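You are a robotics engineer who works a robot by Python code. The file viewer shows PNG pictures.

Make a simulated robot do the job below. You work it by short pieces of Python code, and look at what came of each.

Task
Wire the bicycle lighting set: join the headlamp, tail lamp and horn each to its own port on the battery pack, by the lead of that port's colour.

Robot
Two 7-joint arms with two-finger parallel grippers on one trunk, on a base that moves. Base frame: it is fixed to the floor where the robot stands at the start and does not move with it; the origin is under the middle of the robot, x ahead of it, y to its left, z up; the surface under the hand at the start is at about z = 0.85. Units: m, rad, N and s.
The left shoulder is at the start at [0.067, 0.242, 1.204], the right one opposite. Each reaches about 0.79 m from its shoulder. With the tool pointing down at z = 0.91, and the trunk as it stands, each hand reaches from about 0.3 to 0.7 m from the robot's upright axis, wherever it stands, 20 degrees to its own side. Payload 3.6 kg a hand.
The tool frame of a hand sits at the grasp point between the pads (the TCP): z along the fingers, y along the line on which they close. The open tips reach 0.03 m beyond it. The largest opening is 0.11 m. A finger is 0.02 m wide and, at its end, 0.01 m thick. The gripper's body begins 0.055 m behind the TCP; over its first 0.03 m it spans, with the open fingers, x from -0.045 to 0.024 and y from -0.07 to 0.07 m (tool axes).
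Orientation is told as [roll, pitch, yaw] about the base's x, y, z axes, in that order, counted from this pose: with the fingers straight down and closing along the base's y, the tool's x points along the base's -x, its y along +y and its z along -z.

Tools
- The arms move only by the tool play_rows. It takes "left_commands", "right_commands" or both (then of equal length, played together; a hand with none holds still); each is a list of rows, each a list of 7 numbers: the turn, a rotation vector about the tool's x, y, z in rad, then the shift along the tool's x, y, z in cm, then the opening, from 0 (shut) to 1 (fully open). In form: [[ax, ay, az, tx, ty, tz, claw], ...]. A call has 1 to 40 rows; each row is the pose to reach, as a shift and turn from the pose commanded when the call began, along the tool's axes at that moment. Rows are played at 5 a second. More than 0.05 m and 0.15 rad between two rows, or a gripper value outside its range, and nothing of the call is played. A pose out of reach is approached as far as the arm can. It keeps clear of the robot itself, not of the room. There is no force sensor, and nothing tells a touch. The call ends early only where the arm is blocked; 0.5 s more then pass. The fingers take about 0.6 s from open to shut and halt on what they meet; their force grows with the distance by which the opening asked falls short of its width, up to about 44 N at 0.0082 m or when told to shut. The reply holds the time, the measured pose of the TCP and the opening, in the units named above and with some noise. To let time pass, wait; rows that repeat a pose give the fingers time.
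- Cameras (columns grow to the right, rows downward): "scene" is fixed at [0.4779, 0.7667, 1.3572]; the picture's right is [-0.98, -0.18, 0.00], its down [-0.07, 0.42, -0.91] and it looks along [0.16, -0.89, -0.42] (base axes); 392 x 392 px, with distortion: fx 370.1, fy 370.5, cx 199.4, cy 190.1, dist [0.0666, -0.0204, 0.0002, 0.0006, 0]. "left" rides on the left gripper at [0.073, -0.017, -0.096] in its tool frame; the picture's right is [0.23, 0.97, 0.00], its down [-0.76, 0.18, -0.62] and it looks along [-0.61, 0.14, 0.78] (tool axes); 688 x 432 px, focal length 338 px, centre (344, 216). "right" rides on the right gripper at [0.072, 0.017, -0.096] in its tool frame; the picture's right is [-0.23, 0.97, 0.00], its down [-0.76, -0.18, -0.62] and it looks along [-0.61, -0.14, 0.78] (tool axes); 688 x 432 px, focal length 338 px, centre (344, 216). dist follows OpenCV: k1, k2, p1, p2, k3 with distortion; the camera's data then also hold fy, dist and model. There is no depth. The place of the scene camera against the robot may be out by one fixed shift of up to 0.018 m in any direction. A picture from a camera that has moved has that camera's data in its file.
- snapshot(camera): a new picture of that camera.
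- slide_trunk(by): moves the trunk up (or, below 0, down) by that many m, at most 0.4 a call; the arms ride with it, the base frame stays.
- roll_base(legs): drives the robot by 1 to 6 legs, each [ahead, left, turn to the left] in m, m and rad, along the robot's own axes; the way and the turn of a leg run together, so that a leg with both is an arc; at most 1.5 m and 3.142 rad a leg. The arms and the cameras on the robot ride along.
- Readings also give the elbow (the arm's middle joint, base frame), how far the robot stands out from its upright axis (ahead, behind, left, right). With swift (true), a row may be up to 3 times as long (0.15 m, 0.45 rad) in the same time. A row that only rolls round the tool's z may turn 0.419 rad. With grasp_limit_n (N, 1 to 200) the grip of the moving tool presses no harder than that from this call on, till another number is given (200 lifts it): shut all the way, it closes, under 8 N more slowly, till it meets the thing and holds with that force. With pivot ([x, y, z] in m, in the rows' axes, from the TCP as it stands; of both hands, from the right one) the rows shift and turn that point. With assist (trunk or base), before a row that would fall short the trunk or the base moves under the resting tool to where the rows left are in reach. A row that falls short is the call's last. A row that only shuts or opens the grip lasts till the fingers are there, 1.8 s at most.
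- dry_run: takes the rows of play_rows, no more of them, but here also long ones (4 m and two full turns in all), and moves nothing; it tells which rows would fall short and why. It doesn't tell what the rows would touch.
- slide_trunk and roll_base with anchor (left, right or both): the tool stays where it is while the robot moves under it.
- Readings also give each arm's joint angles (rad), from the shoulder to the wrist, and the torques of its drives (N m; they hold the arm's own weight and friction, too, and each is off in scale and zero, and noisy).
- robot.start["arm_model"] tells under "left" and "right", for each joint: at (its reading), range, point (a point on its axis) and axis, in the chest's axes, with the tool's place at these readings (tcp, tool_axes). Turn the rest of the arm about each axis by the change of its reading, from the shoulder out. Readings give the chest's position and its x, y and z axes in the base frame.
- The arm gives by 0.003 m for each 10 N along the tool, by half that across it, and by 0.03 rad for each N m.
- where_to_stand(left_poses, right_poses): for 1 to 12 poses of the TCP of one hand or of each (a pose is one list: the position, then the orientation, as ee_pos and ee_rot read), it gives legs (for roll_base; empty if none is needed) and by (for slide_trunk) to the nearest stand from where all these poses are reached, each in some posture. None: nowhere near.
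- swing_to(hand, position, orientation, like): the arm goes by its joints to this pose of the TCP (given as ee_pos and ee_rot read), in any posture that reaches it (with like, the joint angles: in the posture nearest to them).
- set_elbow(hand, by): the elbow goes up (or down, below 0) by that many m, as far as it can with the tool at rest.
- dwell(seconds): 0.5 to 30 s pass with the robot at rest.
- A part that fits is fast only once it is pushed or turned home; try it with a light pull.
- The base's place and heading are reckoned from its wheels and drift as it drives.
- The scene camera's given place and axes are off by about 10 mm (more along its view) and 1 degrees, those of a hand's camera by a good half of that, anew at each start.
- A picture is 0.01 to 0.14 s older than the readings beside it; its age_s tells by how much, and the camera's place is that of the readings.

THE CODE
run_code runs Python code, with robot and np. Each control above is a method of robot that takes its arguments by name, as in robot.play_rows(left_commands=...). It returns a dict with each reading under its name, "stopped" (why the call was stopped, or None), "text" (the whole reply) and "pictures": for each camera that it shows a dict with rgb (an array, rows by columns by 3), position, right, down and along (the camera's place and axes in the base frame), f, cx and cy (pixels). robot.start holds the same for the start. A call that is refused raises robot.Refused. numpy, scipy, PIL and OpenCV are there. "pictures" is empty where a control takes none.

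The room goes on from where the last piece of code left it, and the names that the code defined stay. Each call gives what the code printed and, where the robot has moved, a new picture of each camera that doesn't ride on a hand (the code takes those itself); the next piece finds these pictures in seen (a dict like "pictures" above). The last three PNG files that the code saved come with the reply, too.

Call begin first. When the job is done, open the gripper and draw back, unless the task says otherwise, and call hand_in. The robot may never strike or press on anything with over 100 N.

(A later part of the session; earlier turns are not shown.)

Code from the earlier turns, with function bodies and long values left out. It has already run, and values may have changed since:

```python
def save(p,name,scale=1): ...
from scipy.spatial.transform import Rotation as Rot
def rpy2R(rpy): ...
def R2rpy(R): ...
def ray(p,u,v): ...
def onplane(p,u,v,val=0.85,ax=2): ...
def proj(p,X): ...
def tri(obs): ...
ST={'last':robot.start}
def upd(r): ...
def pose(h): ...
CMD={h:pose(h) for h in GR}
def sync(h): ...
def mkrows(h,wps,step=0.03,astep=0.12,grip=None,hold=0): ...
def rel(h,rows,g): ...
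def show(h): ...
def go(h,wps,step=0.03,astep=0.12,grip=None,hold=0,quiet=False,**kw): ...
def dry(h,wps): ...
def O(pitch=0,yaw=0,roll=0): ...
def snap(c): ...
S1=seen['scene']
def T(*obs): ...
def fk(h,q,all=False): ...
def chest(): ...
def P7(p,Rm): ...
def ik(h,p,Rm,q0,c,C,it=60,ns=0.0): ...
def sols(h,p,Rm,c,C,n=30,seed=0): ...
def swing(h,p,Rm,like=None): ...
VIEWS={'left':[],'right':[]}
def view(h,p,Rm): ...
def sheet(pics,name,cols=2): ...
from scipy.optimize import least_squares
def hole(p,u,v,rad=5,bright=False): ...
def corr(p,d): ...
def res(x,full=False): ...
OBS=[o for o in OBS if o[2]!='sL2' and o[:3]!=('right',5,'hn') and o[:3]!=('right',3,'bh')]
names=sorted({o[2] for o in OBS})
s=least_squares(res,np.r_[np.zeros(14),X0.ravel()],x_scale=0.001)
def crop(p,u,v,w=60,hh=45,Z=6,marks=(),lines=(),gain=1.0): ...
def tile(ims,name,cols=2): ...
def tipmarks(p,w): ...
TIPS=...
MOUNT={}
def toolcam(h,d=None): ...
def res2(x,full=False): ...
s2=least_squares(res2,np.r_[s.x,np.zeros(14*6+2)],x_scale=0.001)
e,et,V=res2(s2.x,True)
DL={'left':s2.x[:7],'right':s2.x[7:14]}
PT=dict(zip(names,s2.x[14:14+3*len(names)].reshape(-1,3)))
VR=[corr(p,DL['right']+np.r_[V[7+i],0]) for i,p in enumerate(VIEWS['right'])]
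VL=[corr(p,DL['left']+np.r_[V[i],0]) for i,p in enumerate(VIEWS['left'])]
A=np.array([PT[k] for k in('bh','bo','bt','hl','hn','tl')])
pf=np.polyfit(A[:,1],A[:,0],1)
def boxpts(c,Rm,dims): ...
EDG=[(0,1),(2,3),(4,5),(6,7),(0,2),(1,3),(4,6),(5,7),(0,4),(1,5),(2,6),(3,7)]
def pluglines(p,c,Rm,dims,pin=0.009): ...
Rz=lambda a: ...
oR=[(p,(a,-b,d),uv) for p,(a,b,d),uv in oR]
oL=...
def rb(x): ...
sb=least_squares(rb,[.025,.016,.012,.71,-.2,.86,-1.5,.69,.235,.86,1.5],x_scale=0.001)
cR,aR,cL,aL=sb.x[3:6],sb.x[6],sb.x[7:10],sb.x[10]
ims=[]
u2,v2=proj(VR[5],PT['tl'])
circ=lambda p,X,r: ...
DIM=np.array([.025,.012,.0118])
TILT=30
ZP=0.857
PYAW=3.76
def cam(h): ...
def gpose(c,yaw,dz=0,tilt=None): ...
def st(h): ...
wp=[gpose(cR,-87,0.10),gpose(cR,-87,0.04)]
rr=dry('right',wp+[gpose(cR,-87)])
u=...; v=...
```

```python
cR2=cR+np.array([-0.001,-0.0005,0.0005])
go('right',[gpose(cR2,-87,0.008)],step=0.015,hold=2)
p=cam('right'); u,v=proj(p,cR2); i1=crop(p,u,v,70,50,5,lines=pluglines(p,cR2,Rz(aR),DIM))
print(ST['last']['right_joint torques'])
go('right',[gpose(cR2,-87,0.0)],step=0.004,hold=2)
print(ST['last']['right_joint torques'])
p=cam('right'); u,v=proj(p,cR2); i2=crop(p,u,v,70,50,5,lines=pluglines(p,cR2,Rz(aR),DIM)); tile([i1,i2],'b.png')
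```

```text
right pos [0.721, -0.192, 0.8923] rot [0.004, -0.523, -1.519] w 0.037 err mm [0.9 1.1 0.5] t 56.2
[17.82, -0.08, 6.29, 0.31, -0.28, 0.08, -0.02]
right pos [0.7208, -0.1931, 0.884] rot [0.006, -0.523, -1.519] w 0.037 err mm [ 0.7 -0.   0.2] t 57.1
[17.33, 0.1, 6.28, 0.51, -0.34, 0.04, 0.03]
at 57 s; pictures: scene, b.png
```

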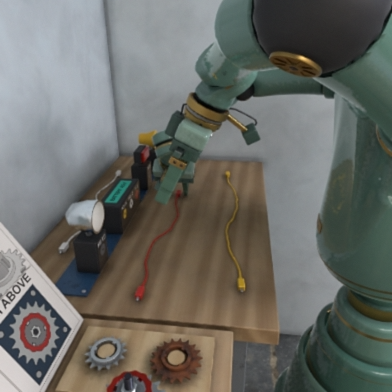

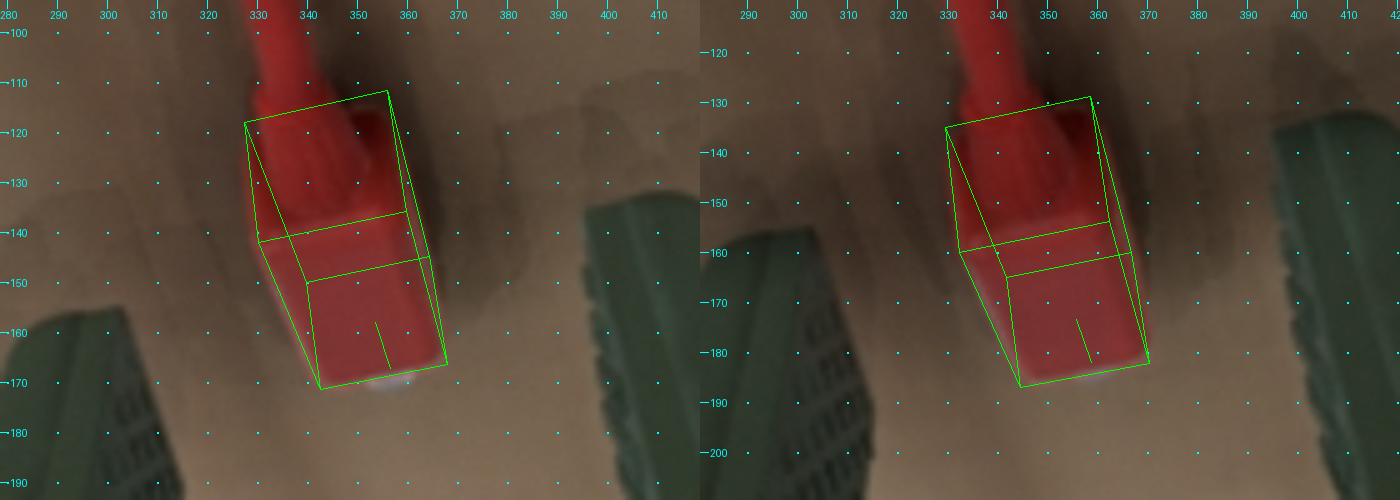

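```python
P0,Rg=pose('right')
HOLD={}
HOLD['right']=(Rg.T@(cR2-P0),Rg.T@Rz(aR)); print(HOLD['right'][0])
go('right',[CMD['right']],grip=0.0,hold=5,grasp_limit_n=40)
def inhand(h,p,Z=8):
    tc=toolcam(h); tc['rgb']=p['rgb']; c_,R_=HOLD[h]; u,v=proj(tc,c_)
    return crop(tc,u,v,44,40,Z,lines=pluglines(tc,c_,R_,DIM,0.0105),gain=1.3)
i1=inhand('right',cam('right'))
go('right',[gpose(cR2,-87,0.045)],step=0.012,hold=2)
i2=inhand('right',cam('right')); tile([i1,i2],'b.png')
```

```text
[ 0.0006 -0.0008  0.0309]
right pos [0.721, -0.1931, 0.8859] rot [0.004, -0.523, -1.519] w 0.0119 err mm [ 0.9 -0.   2.1] t 58.7
right pos [0.721, -0.1923, 0.9292] rot [0.004, -0.523, -1.519] w 0.0119 err mm [0.9 0.8 0.4] t 60.0
at 60 s; pictures: scene, b.png
```

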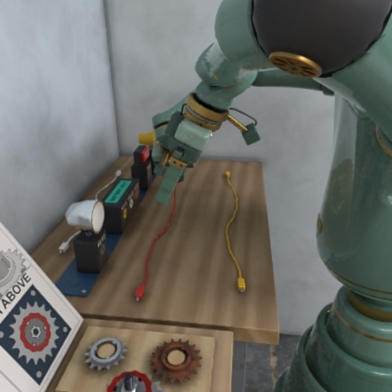

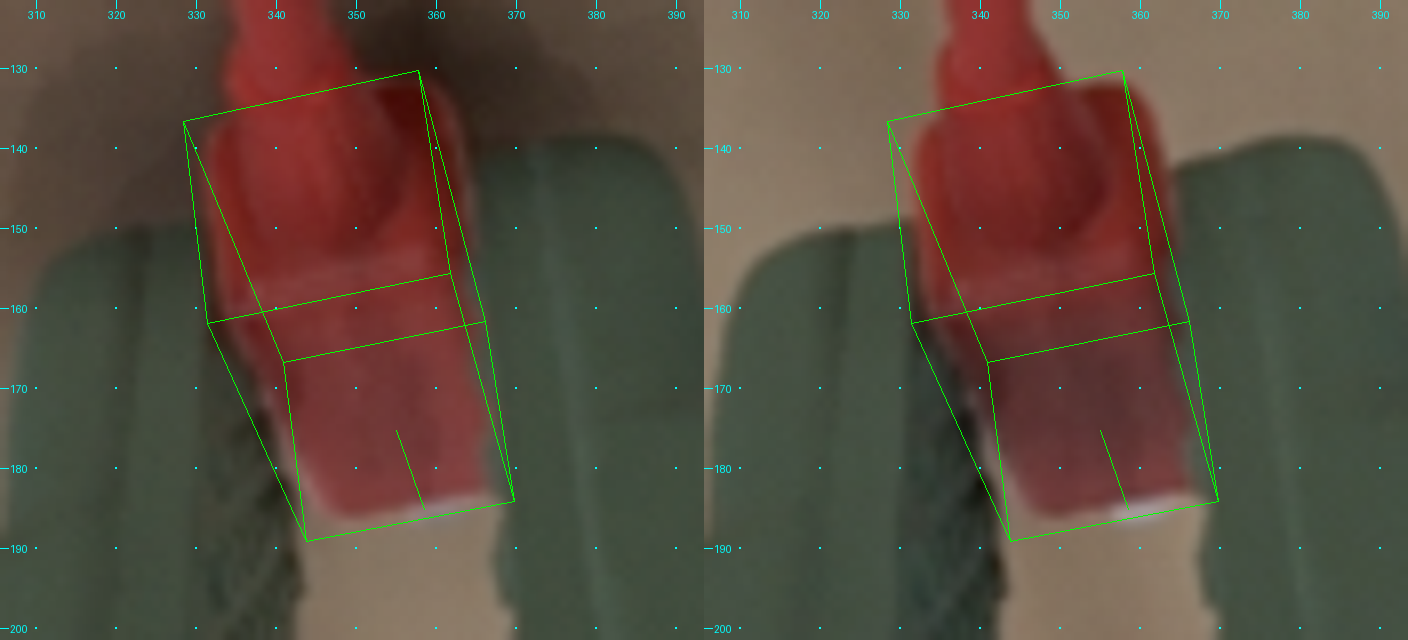

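```python
HOLD['right']=(np.array([0.0009,-0.0003,0.0310]),Rg.T@Rz(aR))
AX=np.array([np.cos(np.radians(PYAW)),np.sin(np.radians(PYAW)),0]); LAT=np.array([-AX[1],AX[0],0]); UP=np.array([0,0,1.])
TIP=0.023
def ipose(h,port,gap,off=(0,0),Rt=None):
    c_,R_=HOLD[h]; Rt=O(-TILT,PYAW) if Rt is None else Rt
    tip=c_+R_[:,0]*TIP
    return PT[port]-gap*AX+off[0]*LAT+off[1]*UP-Rt@tip,Rt
wp=[((0.72,-0.20,0.95),O(-30,-87)),((0.73,-0.235,0.95),O(-30,PYAW)),ipose('right','tl',0.03)]
rr=dry('right',wp+[ipose('right','tl',-0.01)])
if 'every row' in rr['text']:
    go('right',wp,step=0.02,astep=0.1); st('right')
    go('right',[ipose('right','tl',0.015)],step=0.008,hold=3); st('right')
    p=cam('right'); save(p,'a.png',1.5)
    tc=toolcam('right'); c_,R_=HOLD['right']
    crop(p,355,180,60,55,8,marks=[proj(p,PT['tl']),proj(tc,c_+R_[:,0]*(TIP+0.015))],lines=pluglines(tc,c_,R_,DIM,0.0105),gain=1.4).save('b.png')
```

```text
every row is in reach
right pos [0.753, -0.243, 0.9286] rot [0.006, -0.522, 0.066] w 0.0119 err mm [ 0.6 -0.1  1.5] t 64.5
right elbow [0.4778, -0.4448, 1.2097] q [1.768, 0.867, -2.039, 1.799, -2.409, 1.011, -2.267] chest [0.2367, 0.0187, 1.2113]
right pos [0.7679, -0.2411, 0.9273] rot [0.006, -0.522, 0.066] w 0.0119 err mm [0.5 0.8 0.2] t 65.6
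right elbow [0.4882, -0.4349, 1.2101] q [1.759, 0.831, -2.026, 1.731, -2.365, 0.991, -2.3] chest [0.2367, 0.0188, 1.2113]
at 66 s; pictures: scene, a.png, b.png
```

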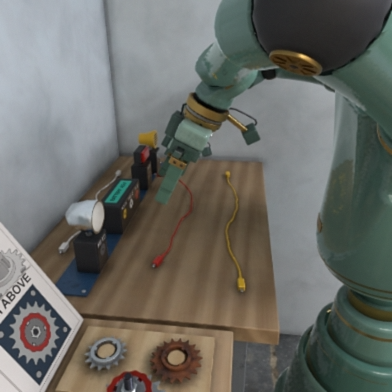

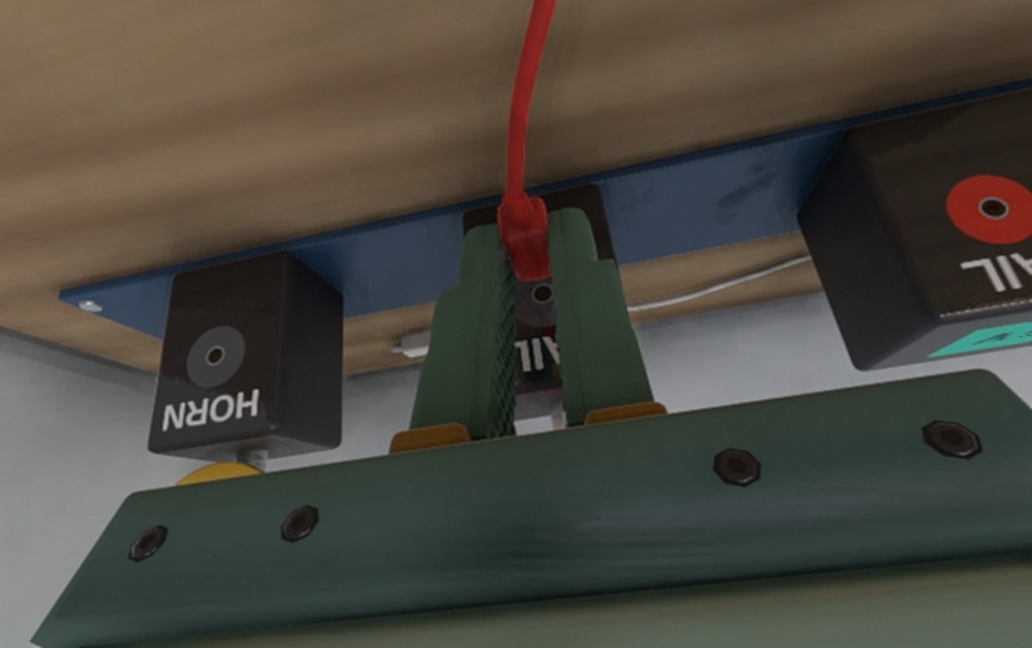

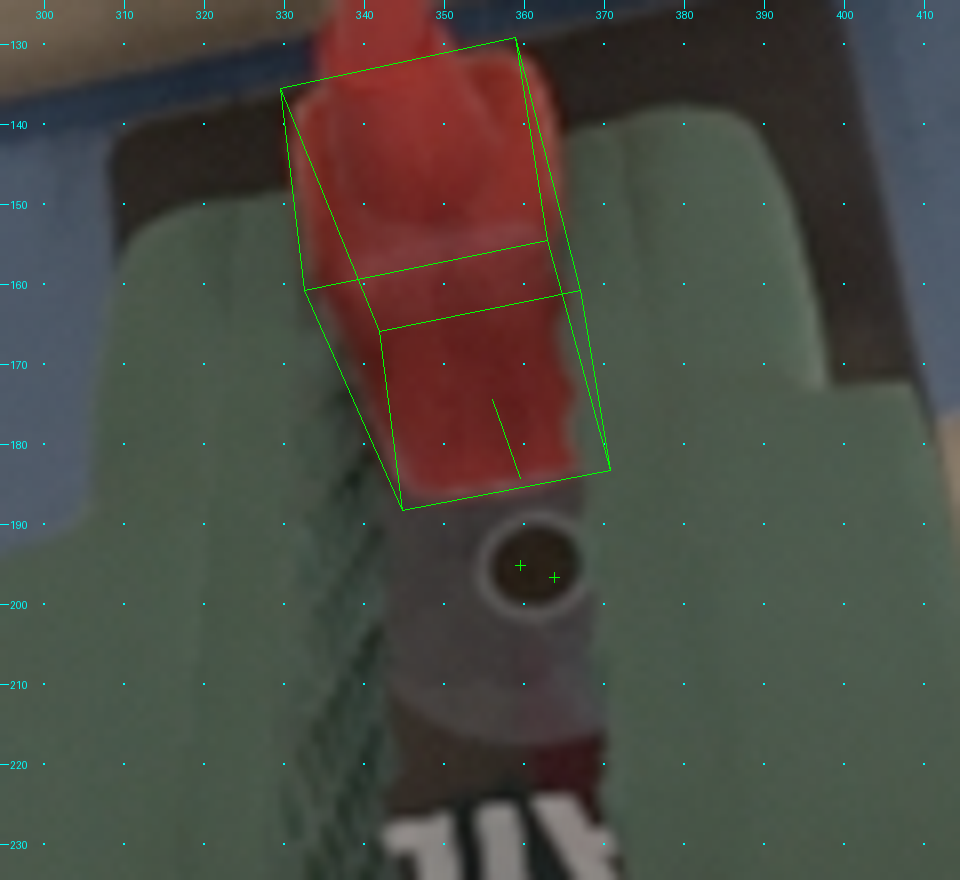

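```python
def align(h,port,p=None,uv=None,verbose=True):
    p=p or cam(h); tc=toolcam(h); c_,R_=HOLD[h]; P,Rm=CMD[h]
    if uv is None:
        g=proj(p,PT[port]); f=hole(p,*g,rad=7); f=hole(p,*f,rad=7)
    else: f=uv
    o,d=ray(tc,*f); o=P+Rm@o; d=Rm@d
    X=o+d*((PT[port]-o)@AX)/(d@AX)      # hole, in the commanded frame
    tip=P+Rm@(c_+R_[:,0]*TIP); e=X-tip
    if verbose: print('hole px',np.round(f,1),'gap, left, up (mm)',np.round(1000*np.array([e@AX,e@LAT,e@UP]),2))
    return e,p
def shift(h,d,step=0.003,hold=2,**kw): return go(h,[(CMD[h][0]+d,CMD[h][1])],step=step,hold=hold,**kw)
e,p=align('right','tl'); shift('right',e-(e@AX)*AX+0.003*AX); e,p=align('right','tl')
wp=[((0.68,0.08,1.03),O(-35,-50)),((0.72,-0.03,0.97),O(-35,-65))]
rr=dry('left',wp)
if 'every row' in rr['text']:
    go('left',wp,hold=3); st('left')
    e,p=align('right','tl')
    q=cam('left'); save(q,'a.png',1.5)
    P,Rm=pose('right'); c_,R_=HOLD['right']; u,v=proj(q,PT['tl'])
    crop(q,u,v,50,35,12,marks=[proj(q,PT['tl'])],lines=pluglines(q,P+Rm@c_,Rm@R_,DIM,0.0105),gain=1.5).save('b.png')
```

```text
hole px [361.4 195.2] gap, left, up (mm) [15.   -1.15 -1.11]
right pos [0.7709, -0.2425, 0.9278] rot [0.006, -0.522, 0.064] w 0.0119 err mm [0.5 0.4 1.8] t 66.5
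hole px [363.1 194.4] gap, left, up (mm) [12.    0.01  0.01]
every row is in reach
left pos [0.7178, -0.0282, 0.9703] rot [0.007, -0.61, -1.13] w 0.11 err mm [-2.2  1.8  0.3] t 70.5
left elbow [0.5581, 0.2977, 1.2773] q [1.979, 0.182, -2.215, 1.595, -1.548, 0.456, -3.012] chest [0.2382, 0.0197, 1.2093]
hole px [363.1 194.3] gap, left, up (mm) [12.    0.02 -0.07]
at 70 s; pictures: scene, a.png, b.png
```

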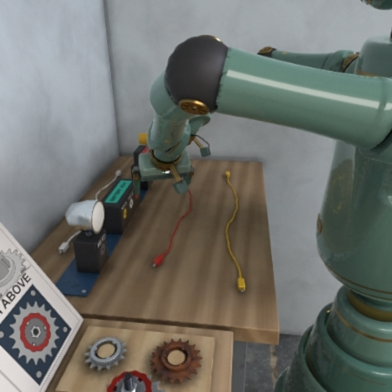

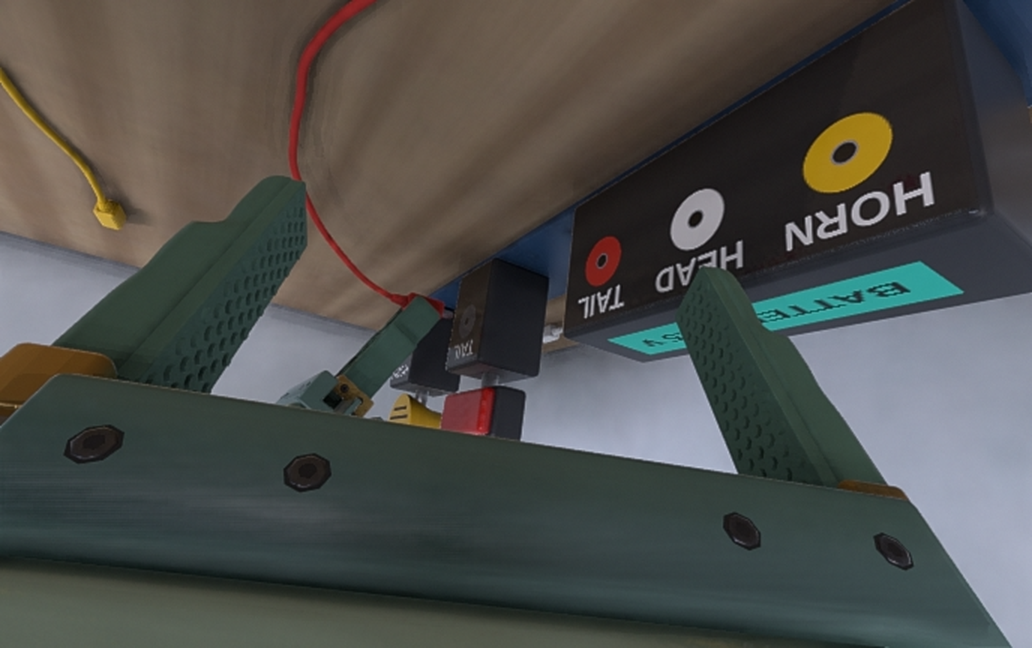

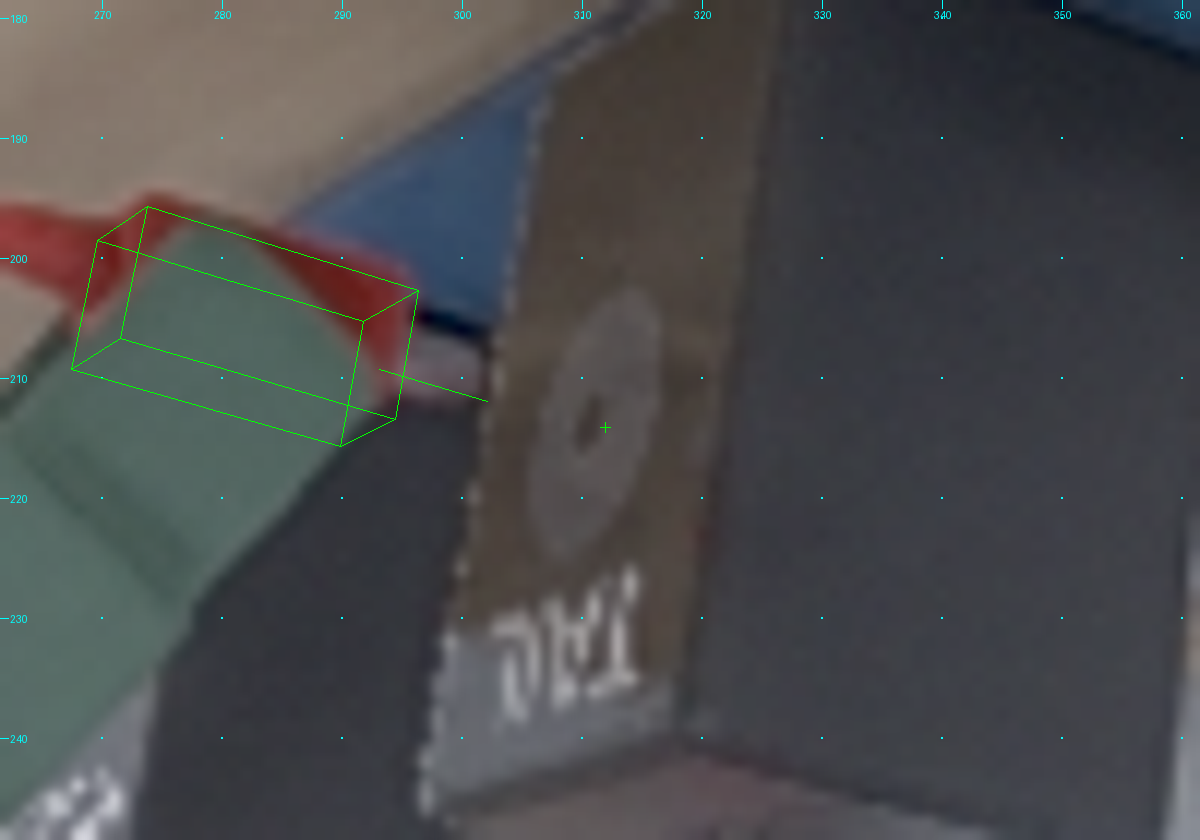

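```python
def force(h,t0):
    r=ST['last'];c,C=chest();P,A,pts,axs=fk(h,r[h+'_joint angles'],True)
    J=C@np.cross(axs,P-pts).T
    return np.linalg.lstsq(J.T,np.array(r[h+'_joint torques'])-t0,rcond=None)[0]
def side(o,port,Z=7,w=45,hh=30):
    q=cam(o); u,v=proj(q,PT[port]); return crop(q,u,v,w,hh,Z,gain=1.5)
shift('right',0.009*AX+0.0003*UP); T0=np.array(ST['last']['right_joint torques']); ims=[side('left','tl')]
for d in (0.004,0.003,0.003):
    shift('right',d*AX,step=0.0015); print('F',force('right',T0)); ims.append(side('left','tl'))
tile(ims,'a.png'); inhand('right',cam('right')).save('b.png')
```

```text
right pos [0.7807, -0.2423, 0.9271] rot [0.006, -0.522, 0.066] w 0.0119 err mm [1.3 0.  0.8] t 71.7
right pos [0.7836, -0.2409, 0.9271] rot [0.006, -0.52, 0.066] w 0.0119 err mm [0.2 1.1 0.8] t 72.8
F [ 3.0143 -0.6992 -1.1176]
right pos [0.7851, -0.2421, 0.9284] rot [0.007, -0.517, 0.066] w 0.0119 err mm [-1.3 -0.3  2.1] t 73.7
F [ 5.374  -1.2215 -1.8833]
right pos [0.786, -0.2416, 0.9281] rot [0.01, -0.516, 0.068] w 0.0119 err mm [-3.4  0.1  1.8] t 74.6
F [ 8.8083 -1.4642 -1.5639]
at 75 s; pictures: scene, a.png, b.png
```

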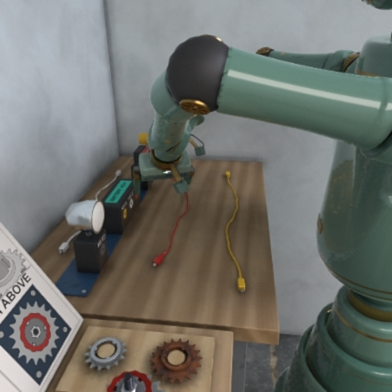

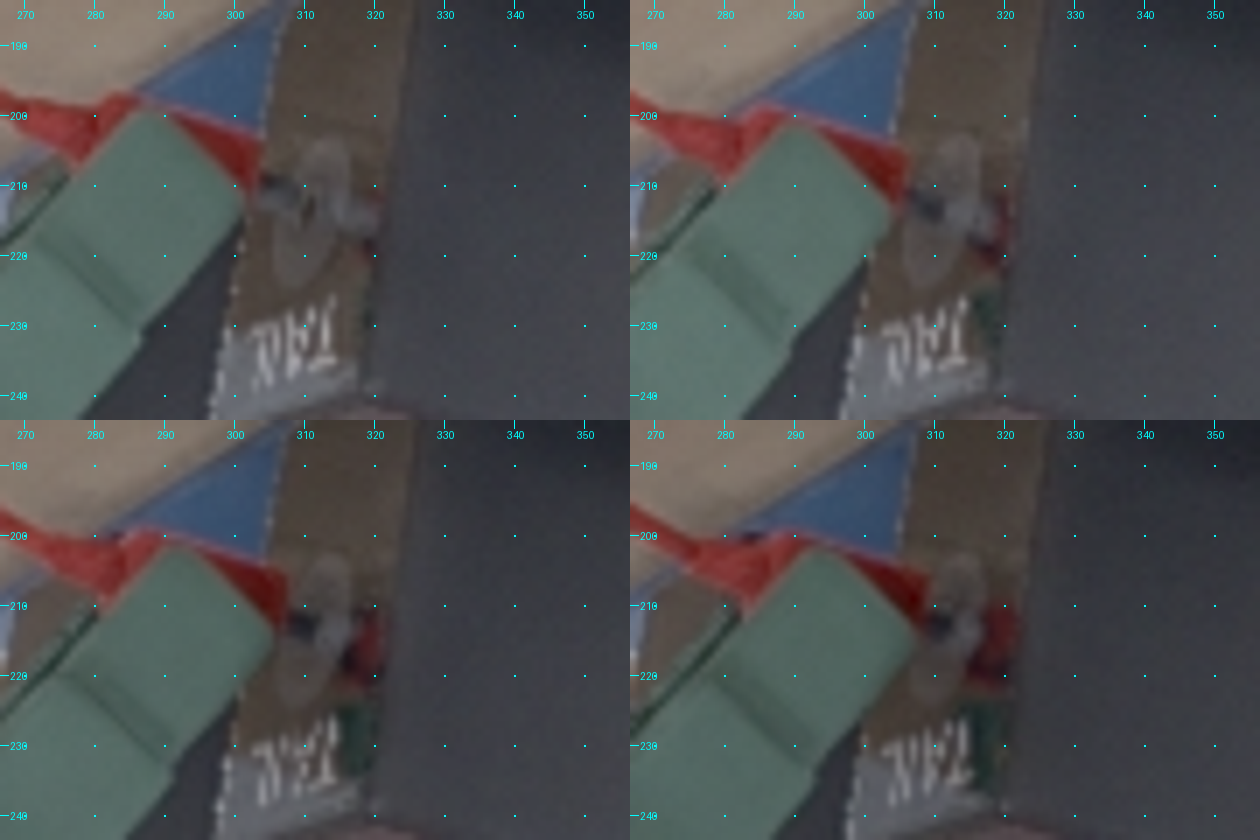

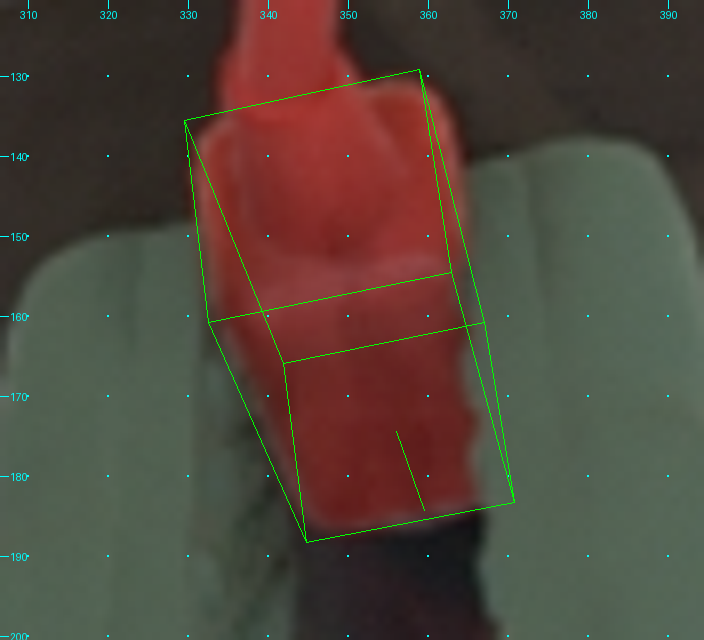

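```python
ims=[]
for d in (0.002,0.002,0.002,0.002):
    shift('right',d*AX,step=0.001); F=force('right',T0); print('F',F); ims.append(side('left','tl'))
    if F[0]>25: break
tile(ims,'a.png'); inhand('right',cam('right')).save('b.png')
```

```text
right pos [0.7884, -0.2426, 0.9278] rot [0.003, -0.517, 0.072] w 0.0119 err mm [-3.  -1.1  1.5] t 75.5
F [13.2378 -0.1916 -4.514 ]
right pos [0.7899, -0.2401, 0.9283] rot [0.003, -0.515, 0.072] w 0.0119 err mm [-3.5  1.3  2. ] t 76.4
F [13.1931  0.6373 -3.8661]
right pos [0.7924, -0.2402, 0.9278] rot [-0.001, -0.514, 0.068] w 0.0119 err mm [-3.   1.1  1.5] t 77.3
F [10.4611  0.5297 -1.0946]
right pos [0.7925, -0.2403, 0.9279] rot [0.0, -0.513, 0.07] w 0.0119 err mm [-4.9  0.8  1.6] t 78.2
F [15.809   0.1479 -2.8711]
at 78 s; pictures: scene, a.png, b.png
```

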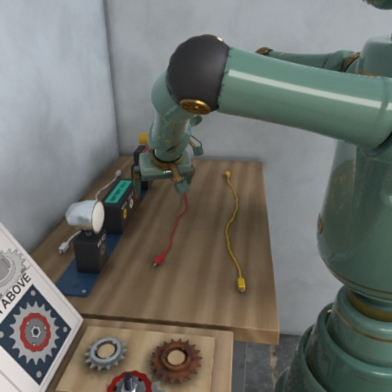

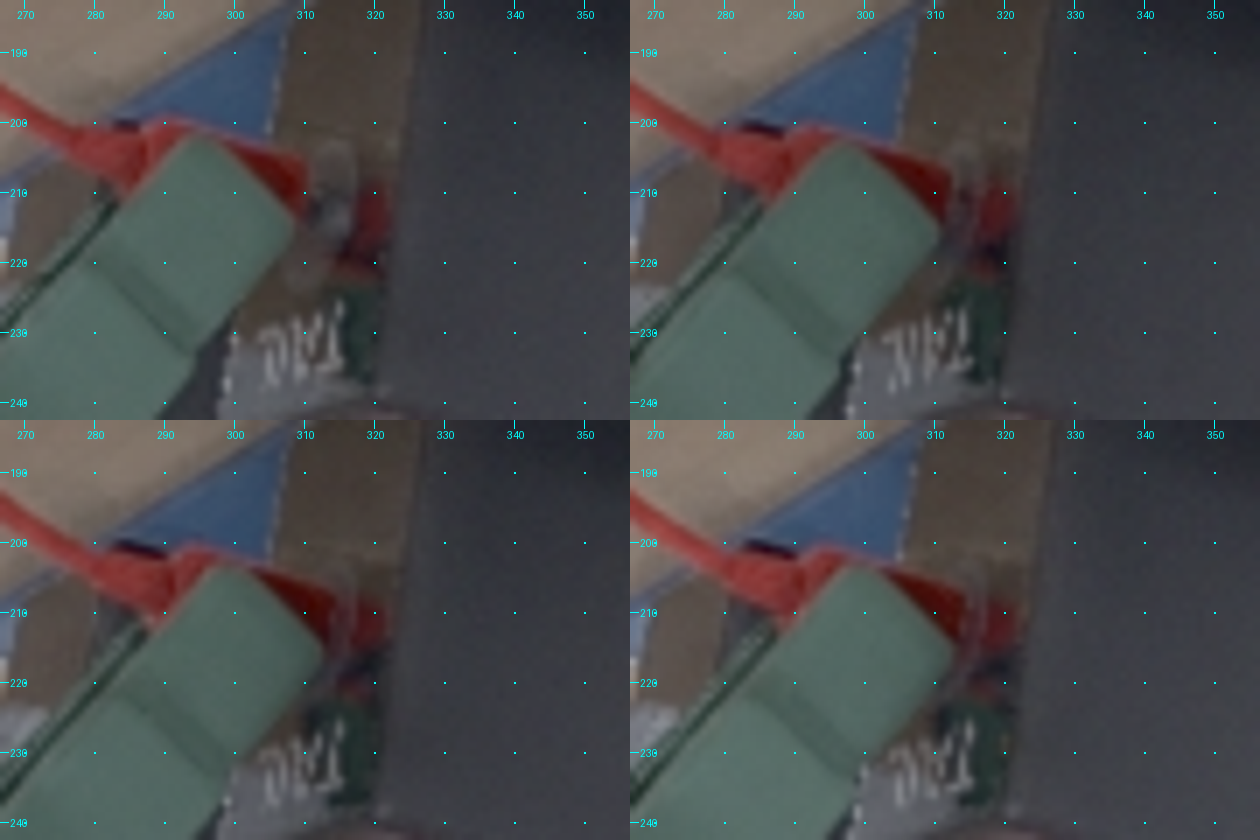

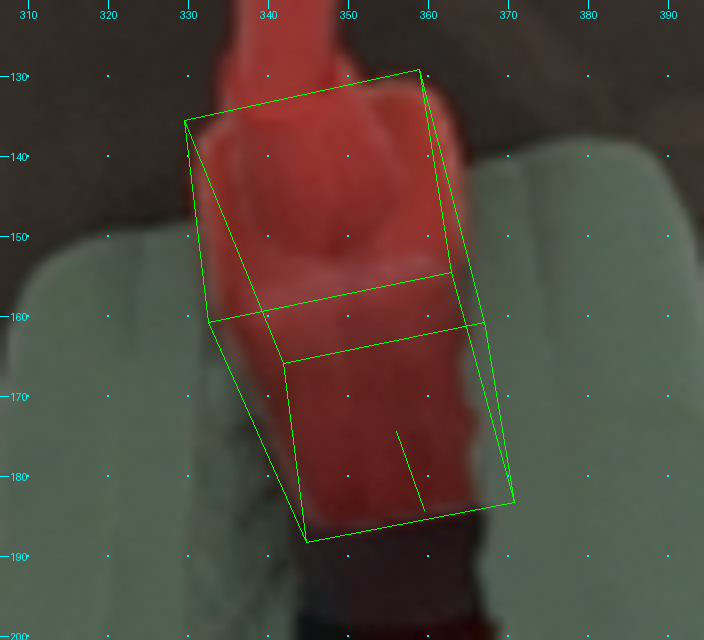

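```python
def depth(h,port):
    P,Rm=pose(h);c_,R_=HOLD[h]; return round(1000*float((P+Rm@(c_+R_[:,0]*TIP)-PT[port])@AX),1)
def cdepth(h,port):
    P,Rm=CMD[h];c_,R_=HOLD[h]; return round(1000*float((P+Rm@(c_+R_[:,0]*TIP)-PT[port])@AX),1)
ims=[]
for d in (0.002,-0.006,-0.002,-0.001):
    shift('right',d*AX,step=0.001,quiet=True); F=force('right',T0); print('cmd',cdepth('right','tl'),'is',depth('right','tl'),'F',F); ims.append(side('left','tl'))
tile(ims,'a.png')
```

```text
cmd 17.0 is 9.9 F [20.0019  0.6948 -2.6081]
cmd 11.0 is 9.8 F [ 6.918   0.2939 -1.6364]
cmd 9.0 is 9.8 F [ 2.5965 -0.1723 -3.2674]
cmd 8.0 is 9.8 F [-1.1839 -0.9255 -1.6924]
at 82 s; pictures: scene, a.png
```

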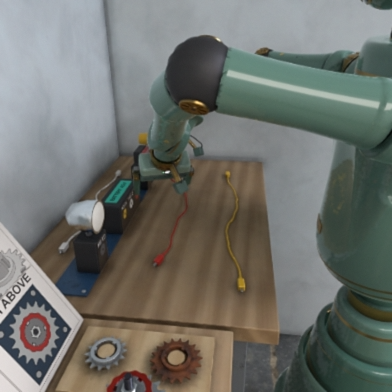

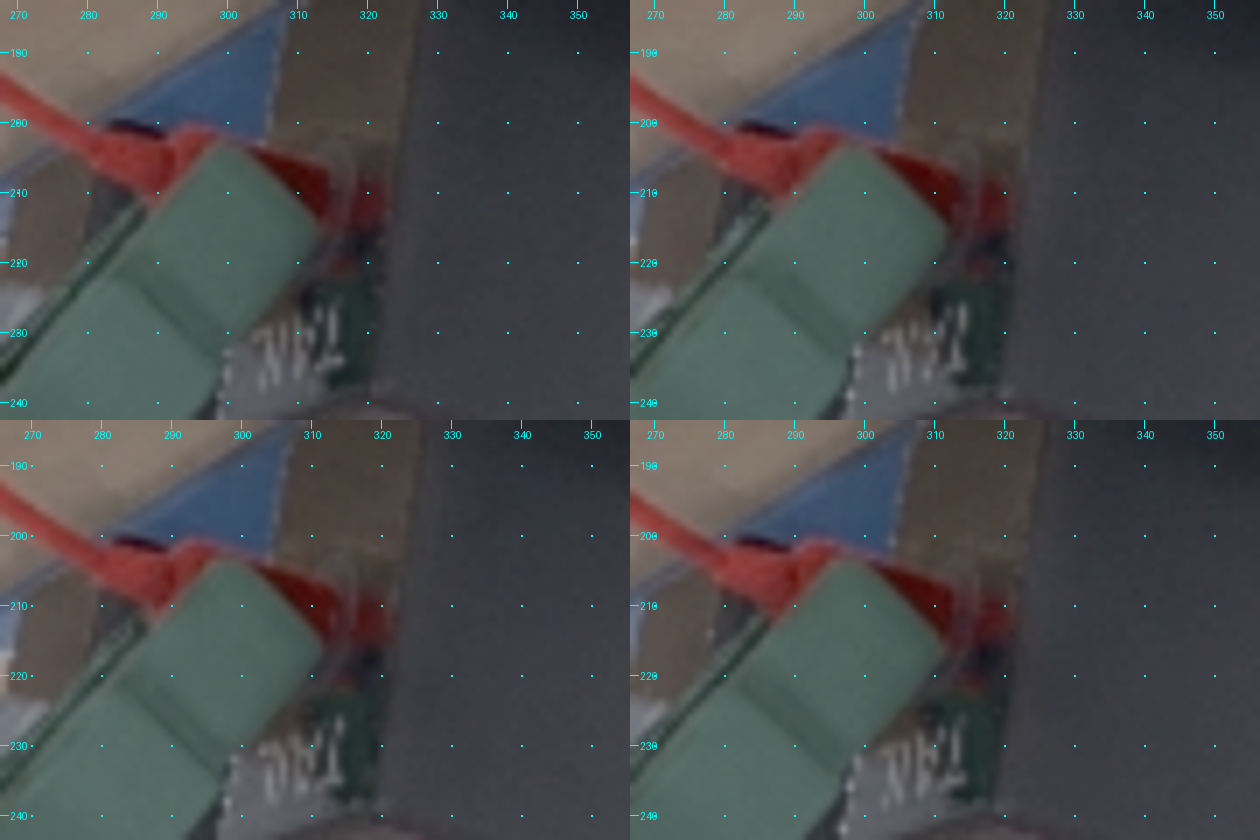

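```python
for d in (0.007,-0.0045):
    shift('right',d*AX,step=0.002,quiet=True); print('cmd',cdepth('right','tl'),'is',depth('right','tl'),'F',force('right',T0))
go('right',[CMD['right']],grip=0.3,hold=4)
shift('right',-0.03*AX+0.045*UP,step=0.012)
p=cam('right'); save(p,'a.png',1.5)
side('left','tl',12).save('b.png')
```

```text
cmd 15.0 is 9.9 F [13.1501  0.0755 -2.5181]
cmd 10.5 is 9.9 F [ 6.9409 -1.1167 -4.0638]
right pos [0.7952, -0.2412, 0.9262] rot [0.004, -0.525, 0.067] w 0.0327 err mm [ 2.3  0.2 -0.1] t 86.2
right pos [0.764, -0.2438, 0.9711] rot [0.004, -0.525, 0.067] w 0.0327 err mm [ 1.  -0.4 -0.2] t 87.8
at 88 s; pictures: scene, a.png, b.png
```

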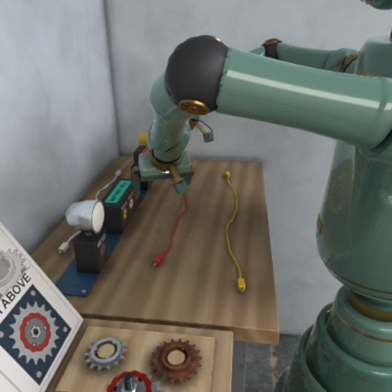

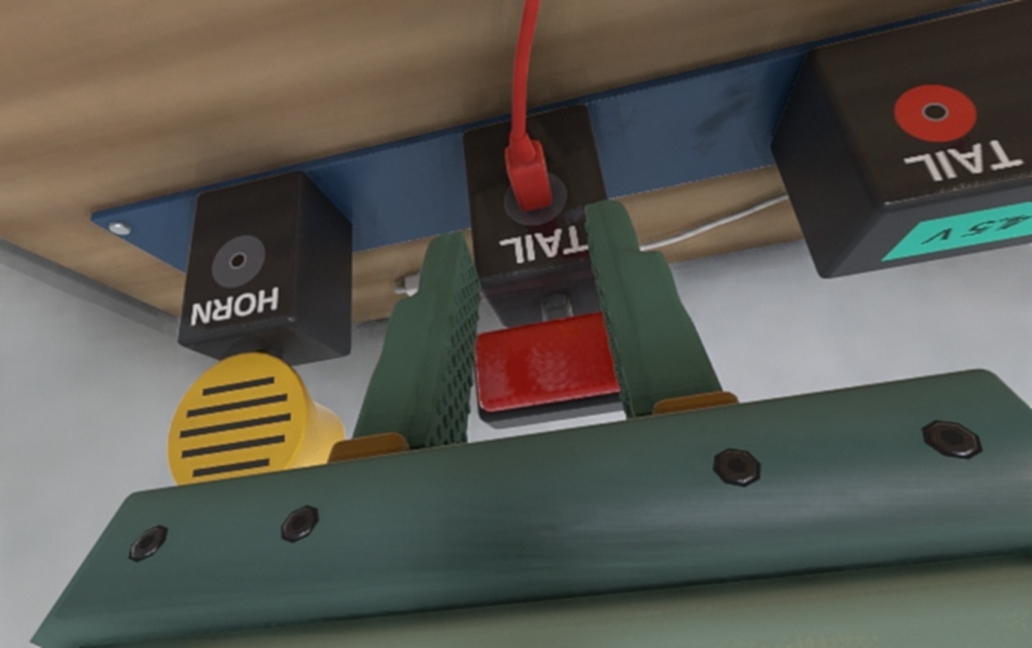

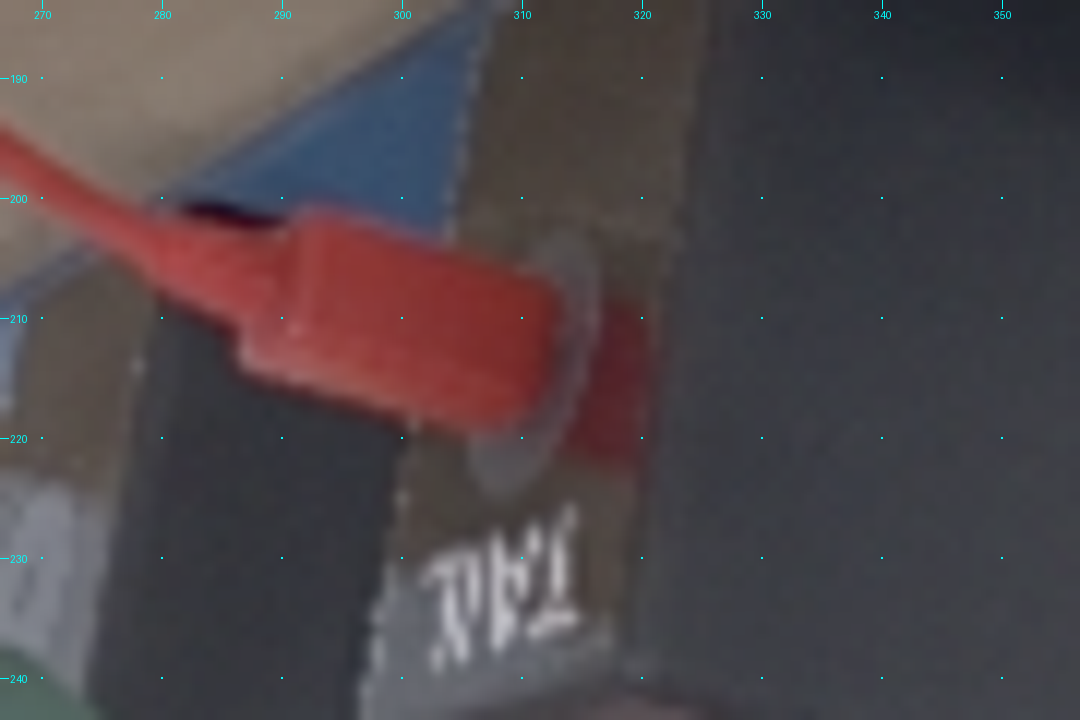

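```python
go('right',[((0.68,-0.22,1.06),O(-30,0))])
S2=seen['scene']; print(onplane(S2,158,261,ZP)-onplane(S1,140,292,ZP)+cL)
go('left',[((0.68,0.06,1.03),O(-30,-40)),((0.66,0.11,0.99),O(-20,0))],hold=3); st('left')
La=cam('left'); save(La,'a.png',1.5)
```

```text
right pos [0.68, -0.2202, 1.0621] rot [0.002, -0.524, 0.003] w 0.0327 err mm [ 0.  -0.2  2.1] t 89.2
[0.6851 0.1297 0.8573]
left pos [0.6599, 0.1121, 0.9897] rot [-0.001, -0.347, 0.0] w 0.11 err mm [-0.1  2.1 -0.3] t 91.8
left elbow [0.5292, 0.3344, 1.3412] q [2.227, 0.311, -2.304, 2.012, -1.993, 1.037, -1.73] chest [0.2376, 0.0184, 1.2084]
at 92 s; pictures: scene, a.png
```

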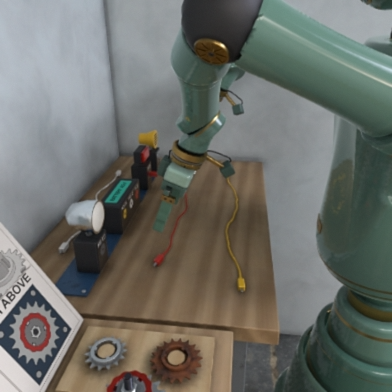

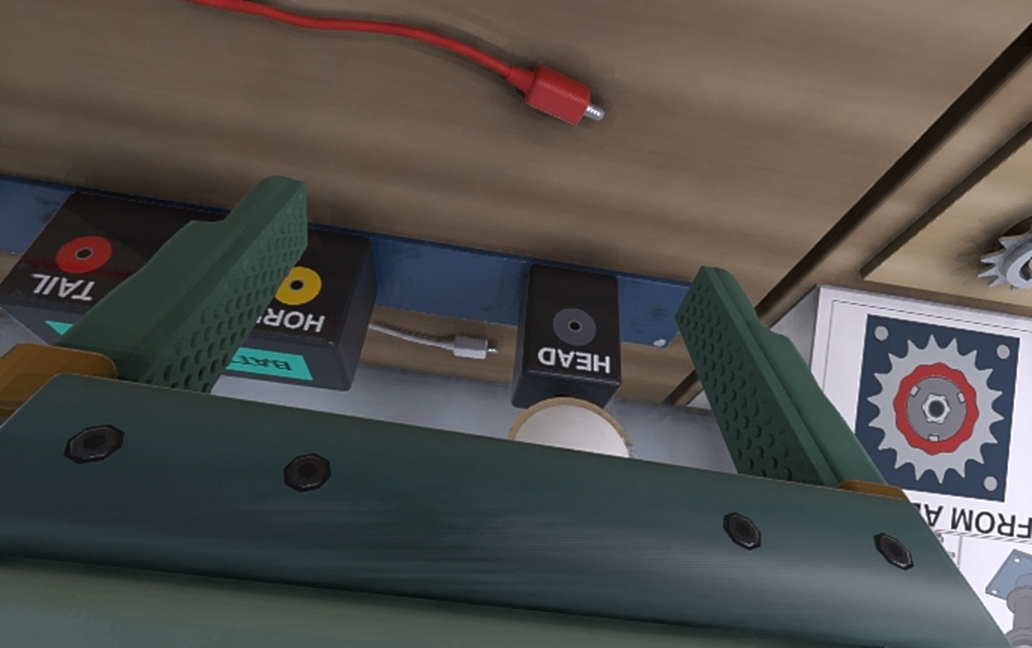

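```python
def plugfrom(p,tip,rear,s=1.0):
    a=onplane(p,(tip[0]+.5)/s-.5,(tip[1]+.5)/s-.5,ZP); b=onplane(p,(rear[0]+.5)/s-.5,(rear[1]+.5)/s-.5,ZP)
    d=(a-b)/np.linalg.norm(a-b); print('len',np.linalg.norm(a-b))
    return a-d*0.0225,np.degrees(np.arctan2(d[1],d[0]))
def over(p,c_,yaw,Z=7,w=50,hh=45):
    u,v=proj(p,c_); return crop(p,u,v,w,hh,Z,lines=pluglines(p,c_,Rz(np.radians(yaw)),DIM,0.0105))
c1,y1=plugfrom(La,(604,115),(507,73),1.5); print(c1,y1)
over(La,c1,y1).save('a.png')
HOLD['left']=HOLD['right']
wp=[gpose(c1,y1,0.06),gpose(c1,y1),gpose(c1,y1,0.06),((0.72,0.0,0.95),O(-30,30)),ipose('left','bt',0.03),ipose('left','bt',-0.018)]
dry('left',wp)
```

```text
len 0.045674756094744785
[0.6856 0.127  0.857 ] 79.99234667140757
every row is in reach
at 92 s; pictures: scene, a.png
```

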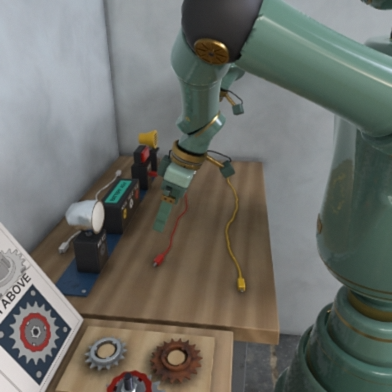

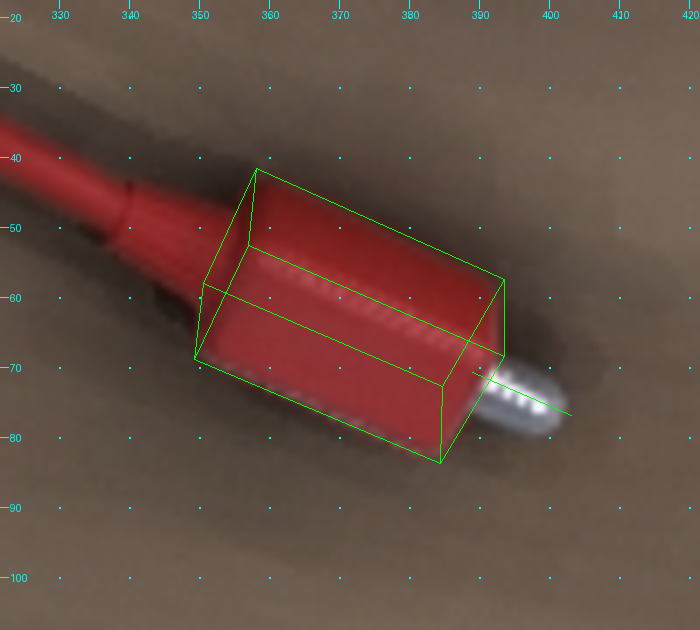

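```python
go('left',[gpose(c1,y1,0.08),gpose(c1,y1,0.035)],grip=0.33,hold=3); st('left')
p=cam('left'); i1=over(p,c1,y1)
go('left',[gpose(c1,y1,0.008)],step=0.01,hold=3)
p=cam('left'); i2=over(p,c1,y1); tile([i1,i2],'a.png')
```

```text
left pos [0.6849, 0.1141, 0.9195] rot [0.004, -0.524, 1.394] w 0.036 err mm [1.9 1.9 0.7] t 95.4
left elbow [0.5654, 0.2295, 1.2562] q [1.936, -0.03, -2.316, 1.442, -1.894, 1.628, -0.89] chest [0.2385, 0.0195, 1.2046]
left pos [0.6824, 0.1152, 0.892] rot [0.001, -0.524, 1.395] w 0.036 err mm [-0.6  3.   0.2] t 96.6
at 97 s; pictures: scene, a.png
```

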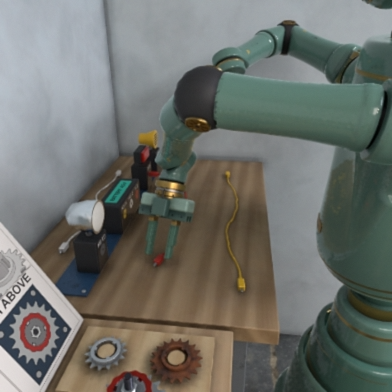

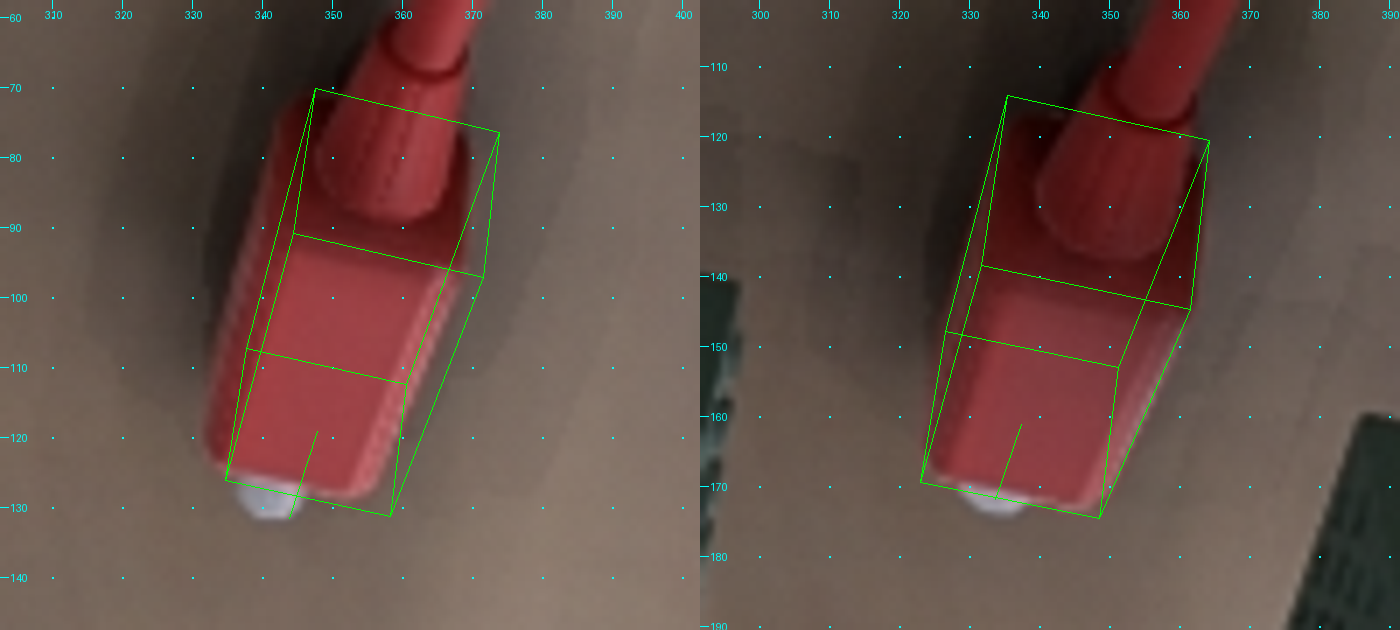

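```python
CMD['left']=(CMD['left'][0]+np.array([0.0001,0.0019,0.0001]),CMD['left'][1])
CMD['right']=(CMD['right'][0]+np.array([0.0007,0.0005,0.0007]),CMD['right'][1])
def gpose(c,yaw,dz=0,tilt=None):
    a=np.array([np.cos(np.radians(yaw)),np.sin(np.radians(yaw)),0])
    return np.array([c[0],c[1],ZP])-0.016*a+np.array([0,0,0.0268+dz]),O(-(tilt or TILT),yaw)
def grab(h,c_,yaw,lift=0.045):
    go(h,[gpose(c_,yaw,0.0)],step=0.004,hold=2)
    P0,Rg=CMD[h]; k=Rg.T@(np.array(c_)-P0); k[1]=0
    HOLD[h]=(k,Rg.T@Rz(np.radians(yaw))); print(k)
    i0=inhand(h,cam(h),5)
    go(h,[CMD[h]],grip=0.0,hold=5,grasp_limit_n=40)
    i1=inhand(h,cam(h),5)
    go(h,[gpose(c_,yaw,lift)],step=0.012,hold=2)
    i2=inhand(h,cam(h),5); tile([i0,i1,i2],'a.png',3)
grab('left',c1,y1)
```

```text
left pos [0.6832, 0.1112, 0.8837] rot [0.001, -0.524, 1.395] w 0.036 err mm [ 0.4 -0.  -0.1] t 97.7
[-0.0005  0.      0.0312]
left pos [0.6831, 0.1111, 0.8837] rot [0.004, -0.522, 1.391] w 0.0117 err mm [ 0.3 -0.1 -0.1] t 99.3
left pos [0.6843, 0.1127, 0.9302] rot [0.004, -0.522, 1.391] w 0.0117 err mm [1.5 1.5 1.4] t 100.6
at 101 s; pictures: scene, a.png
```

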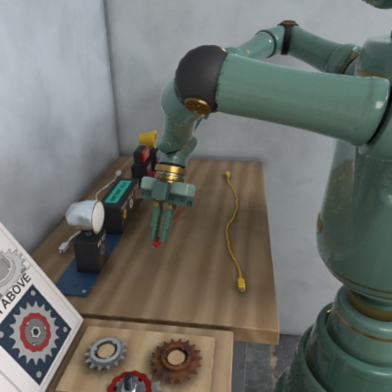

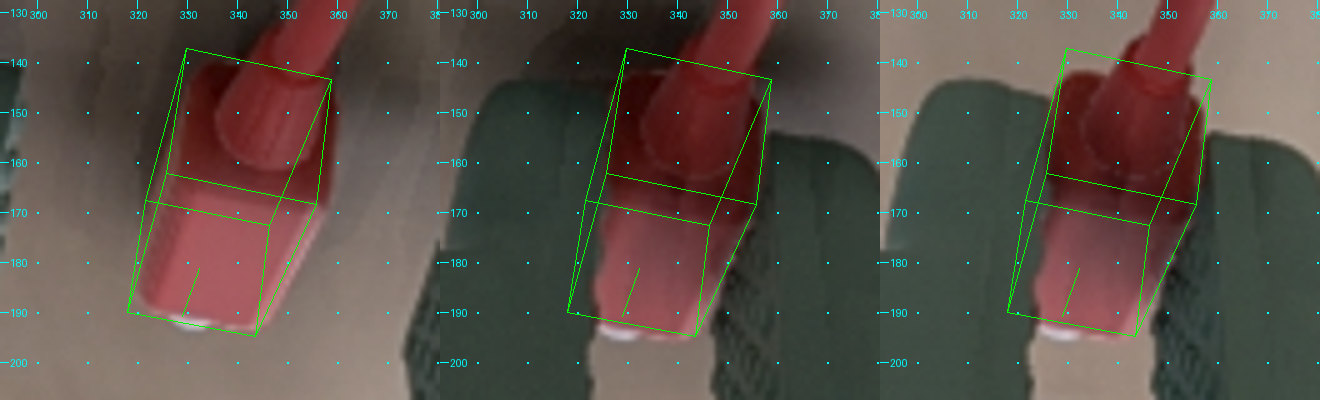

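```python
def nudge(h,du,dv):
    tc=toolcam(h);c_,R_=HOLD[h]; u=proj(tc,c_)
    J=np.array([proj(tc,c_+1e-3*R_[:,k])-u for k in(1,2)]).T
    d=np.linalg.solve(J,[du,dv]); HOLD[h]=(c_+1e-3*(R_[:,1]*d[0]+R_[:,2]*d[1]),R_); print('nudged mm',d)
nudge('left',-0.3,2.0)
go('right',[((0.72,-0.26,1.2),O(-25,-15))]); st('right')
go('left',[((0.69,0.09,0.96),O(-30,y1)),((0.70,-0.03,0.96),O(-30,25)),((0.725,-0.09,0.945),O(-30,PYAW)),ipose('left','bt',0.03)],step=0.02,astep=0.1); st('left')
go('left',[ipose('left','bt',0.015)],step=0.008,hold=3); st('left')
def look(h,port,gap=None):
    e,p=align(h,port); tc=toolcam(h); c_,R_=HOLD[h]; u,v=proj(tc,c_+R_[:,0]*TIP)
    save(p,'a.png',1.5); crop(p,u,v-5,55,52,8,marks=[proj(tc,c_+R_[:,0]*(TIP+e@AX))],lines=pluglines(tc,c_,R_,DIM,0.0105),gain=1.4).save('b.png'); return e
e=look('left','bt')
```

```text
nudged mm [-0.0061  1.0008]
right pos [0.7207, -0.2606, 1.2007] rot [0.003, -0.437, -0.266] w 0.0327 err mm [ 0.7 -0.6  0.7] t 102.4
right elbow [0.4381, -0.4423, 1.3426] q [2.384, 0.859, -1.948, 1.796, -2.044, 1.74, -2.536] chest [0.2373, 0.0184, 1.2094]
left pos [0.7415, -0.0984, 0.9226] rot [0.0, -0.522, 0.069] w 0.0117 err mm [-0.3  0.4 -2.8] t 106.6
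left elbow [0.5472, 0.1442, 1.1994] q [1.724, -0.298, -2.068, 1.061, -2.225, 1.3, -1.887] chest [0.2371, 0.019, 1.2088]
left pos [0.7581, -0.0961, 0.9245] rot [-0.002, -0.522, 0.071] w 0.0117 err mm [ 1.3  1.7 -0.9] t 107.6
left elbow [0.5474, 0.1397, 1.1949] q [1.709, -0.309, -2.065, 0.983, -2.201, 1.281, -1.946] chest [0.237, 0.0189, 1.2088]
hole px [325.  205.8] gap, left, up (mm) [15.    0.38  0.65]
at 108 s; pictures: scene, a.png, b.png
```

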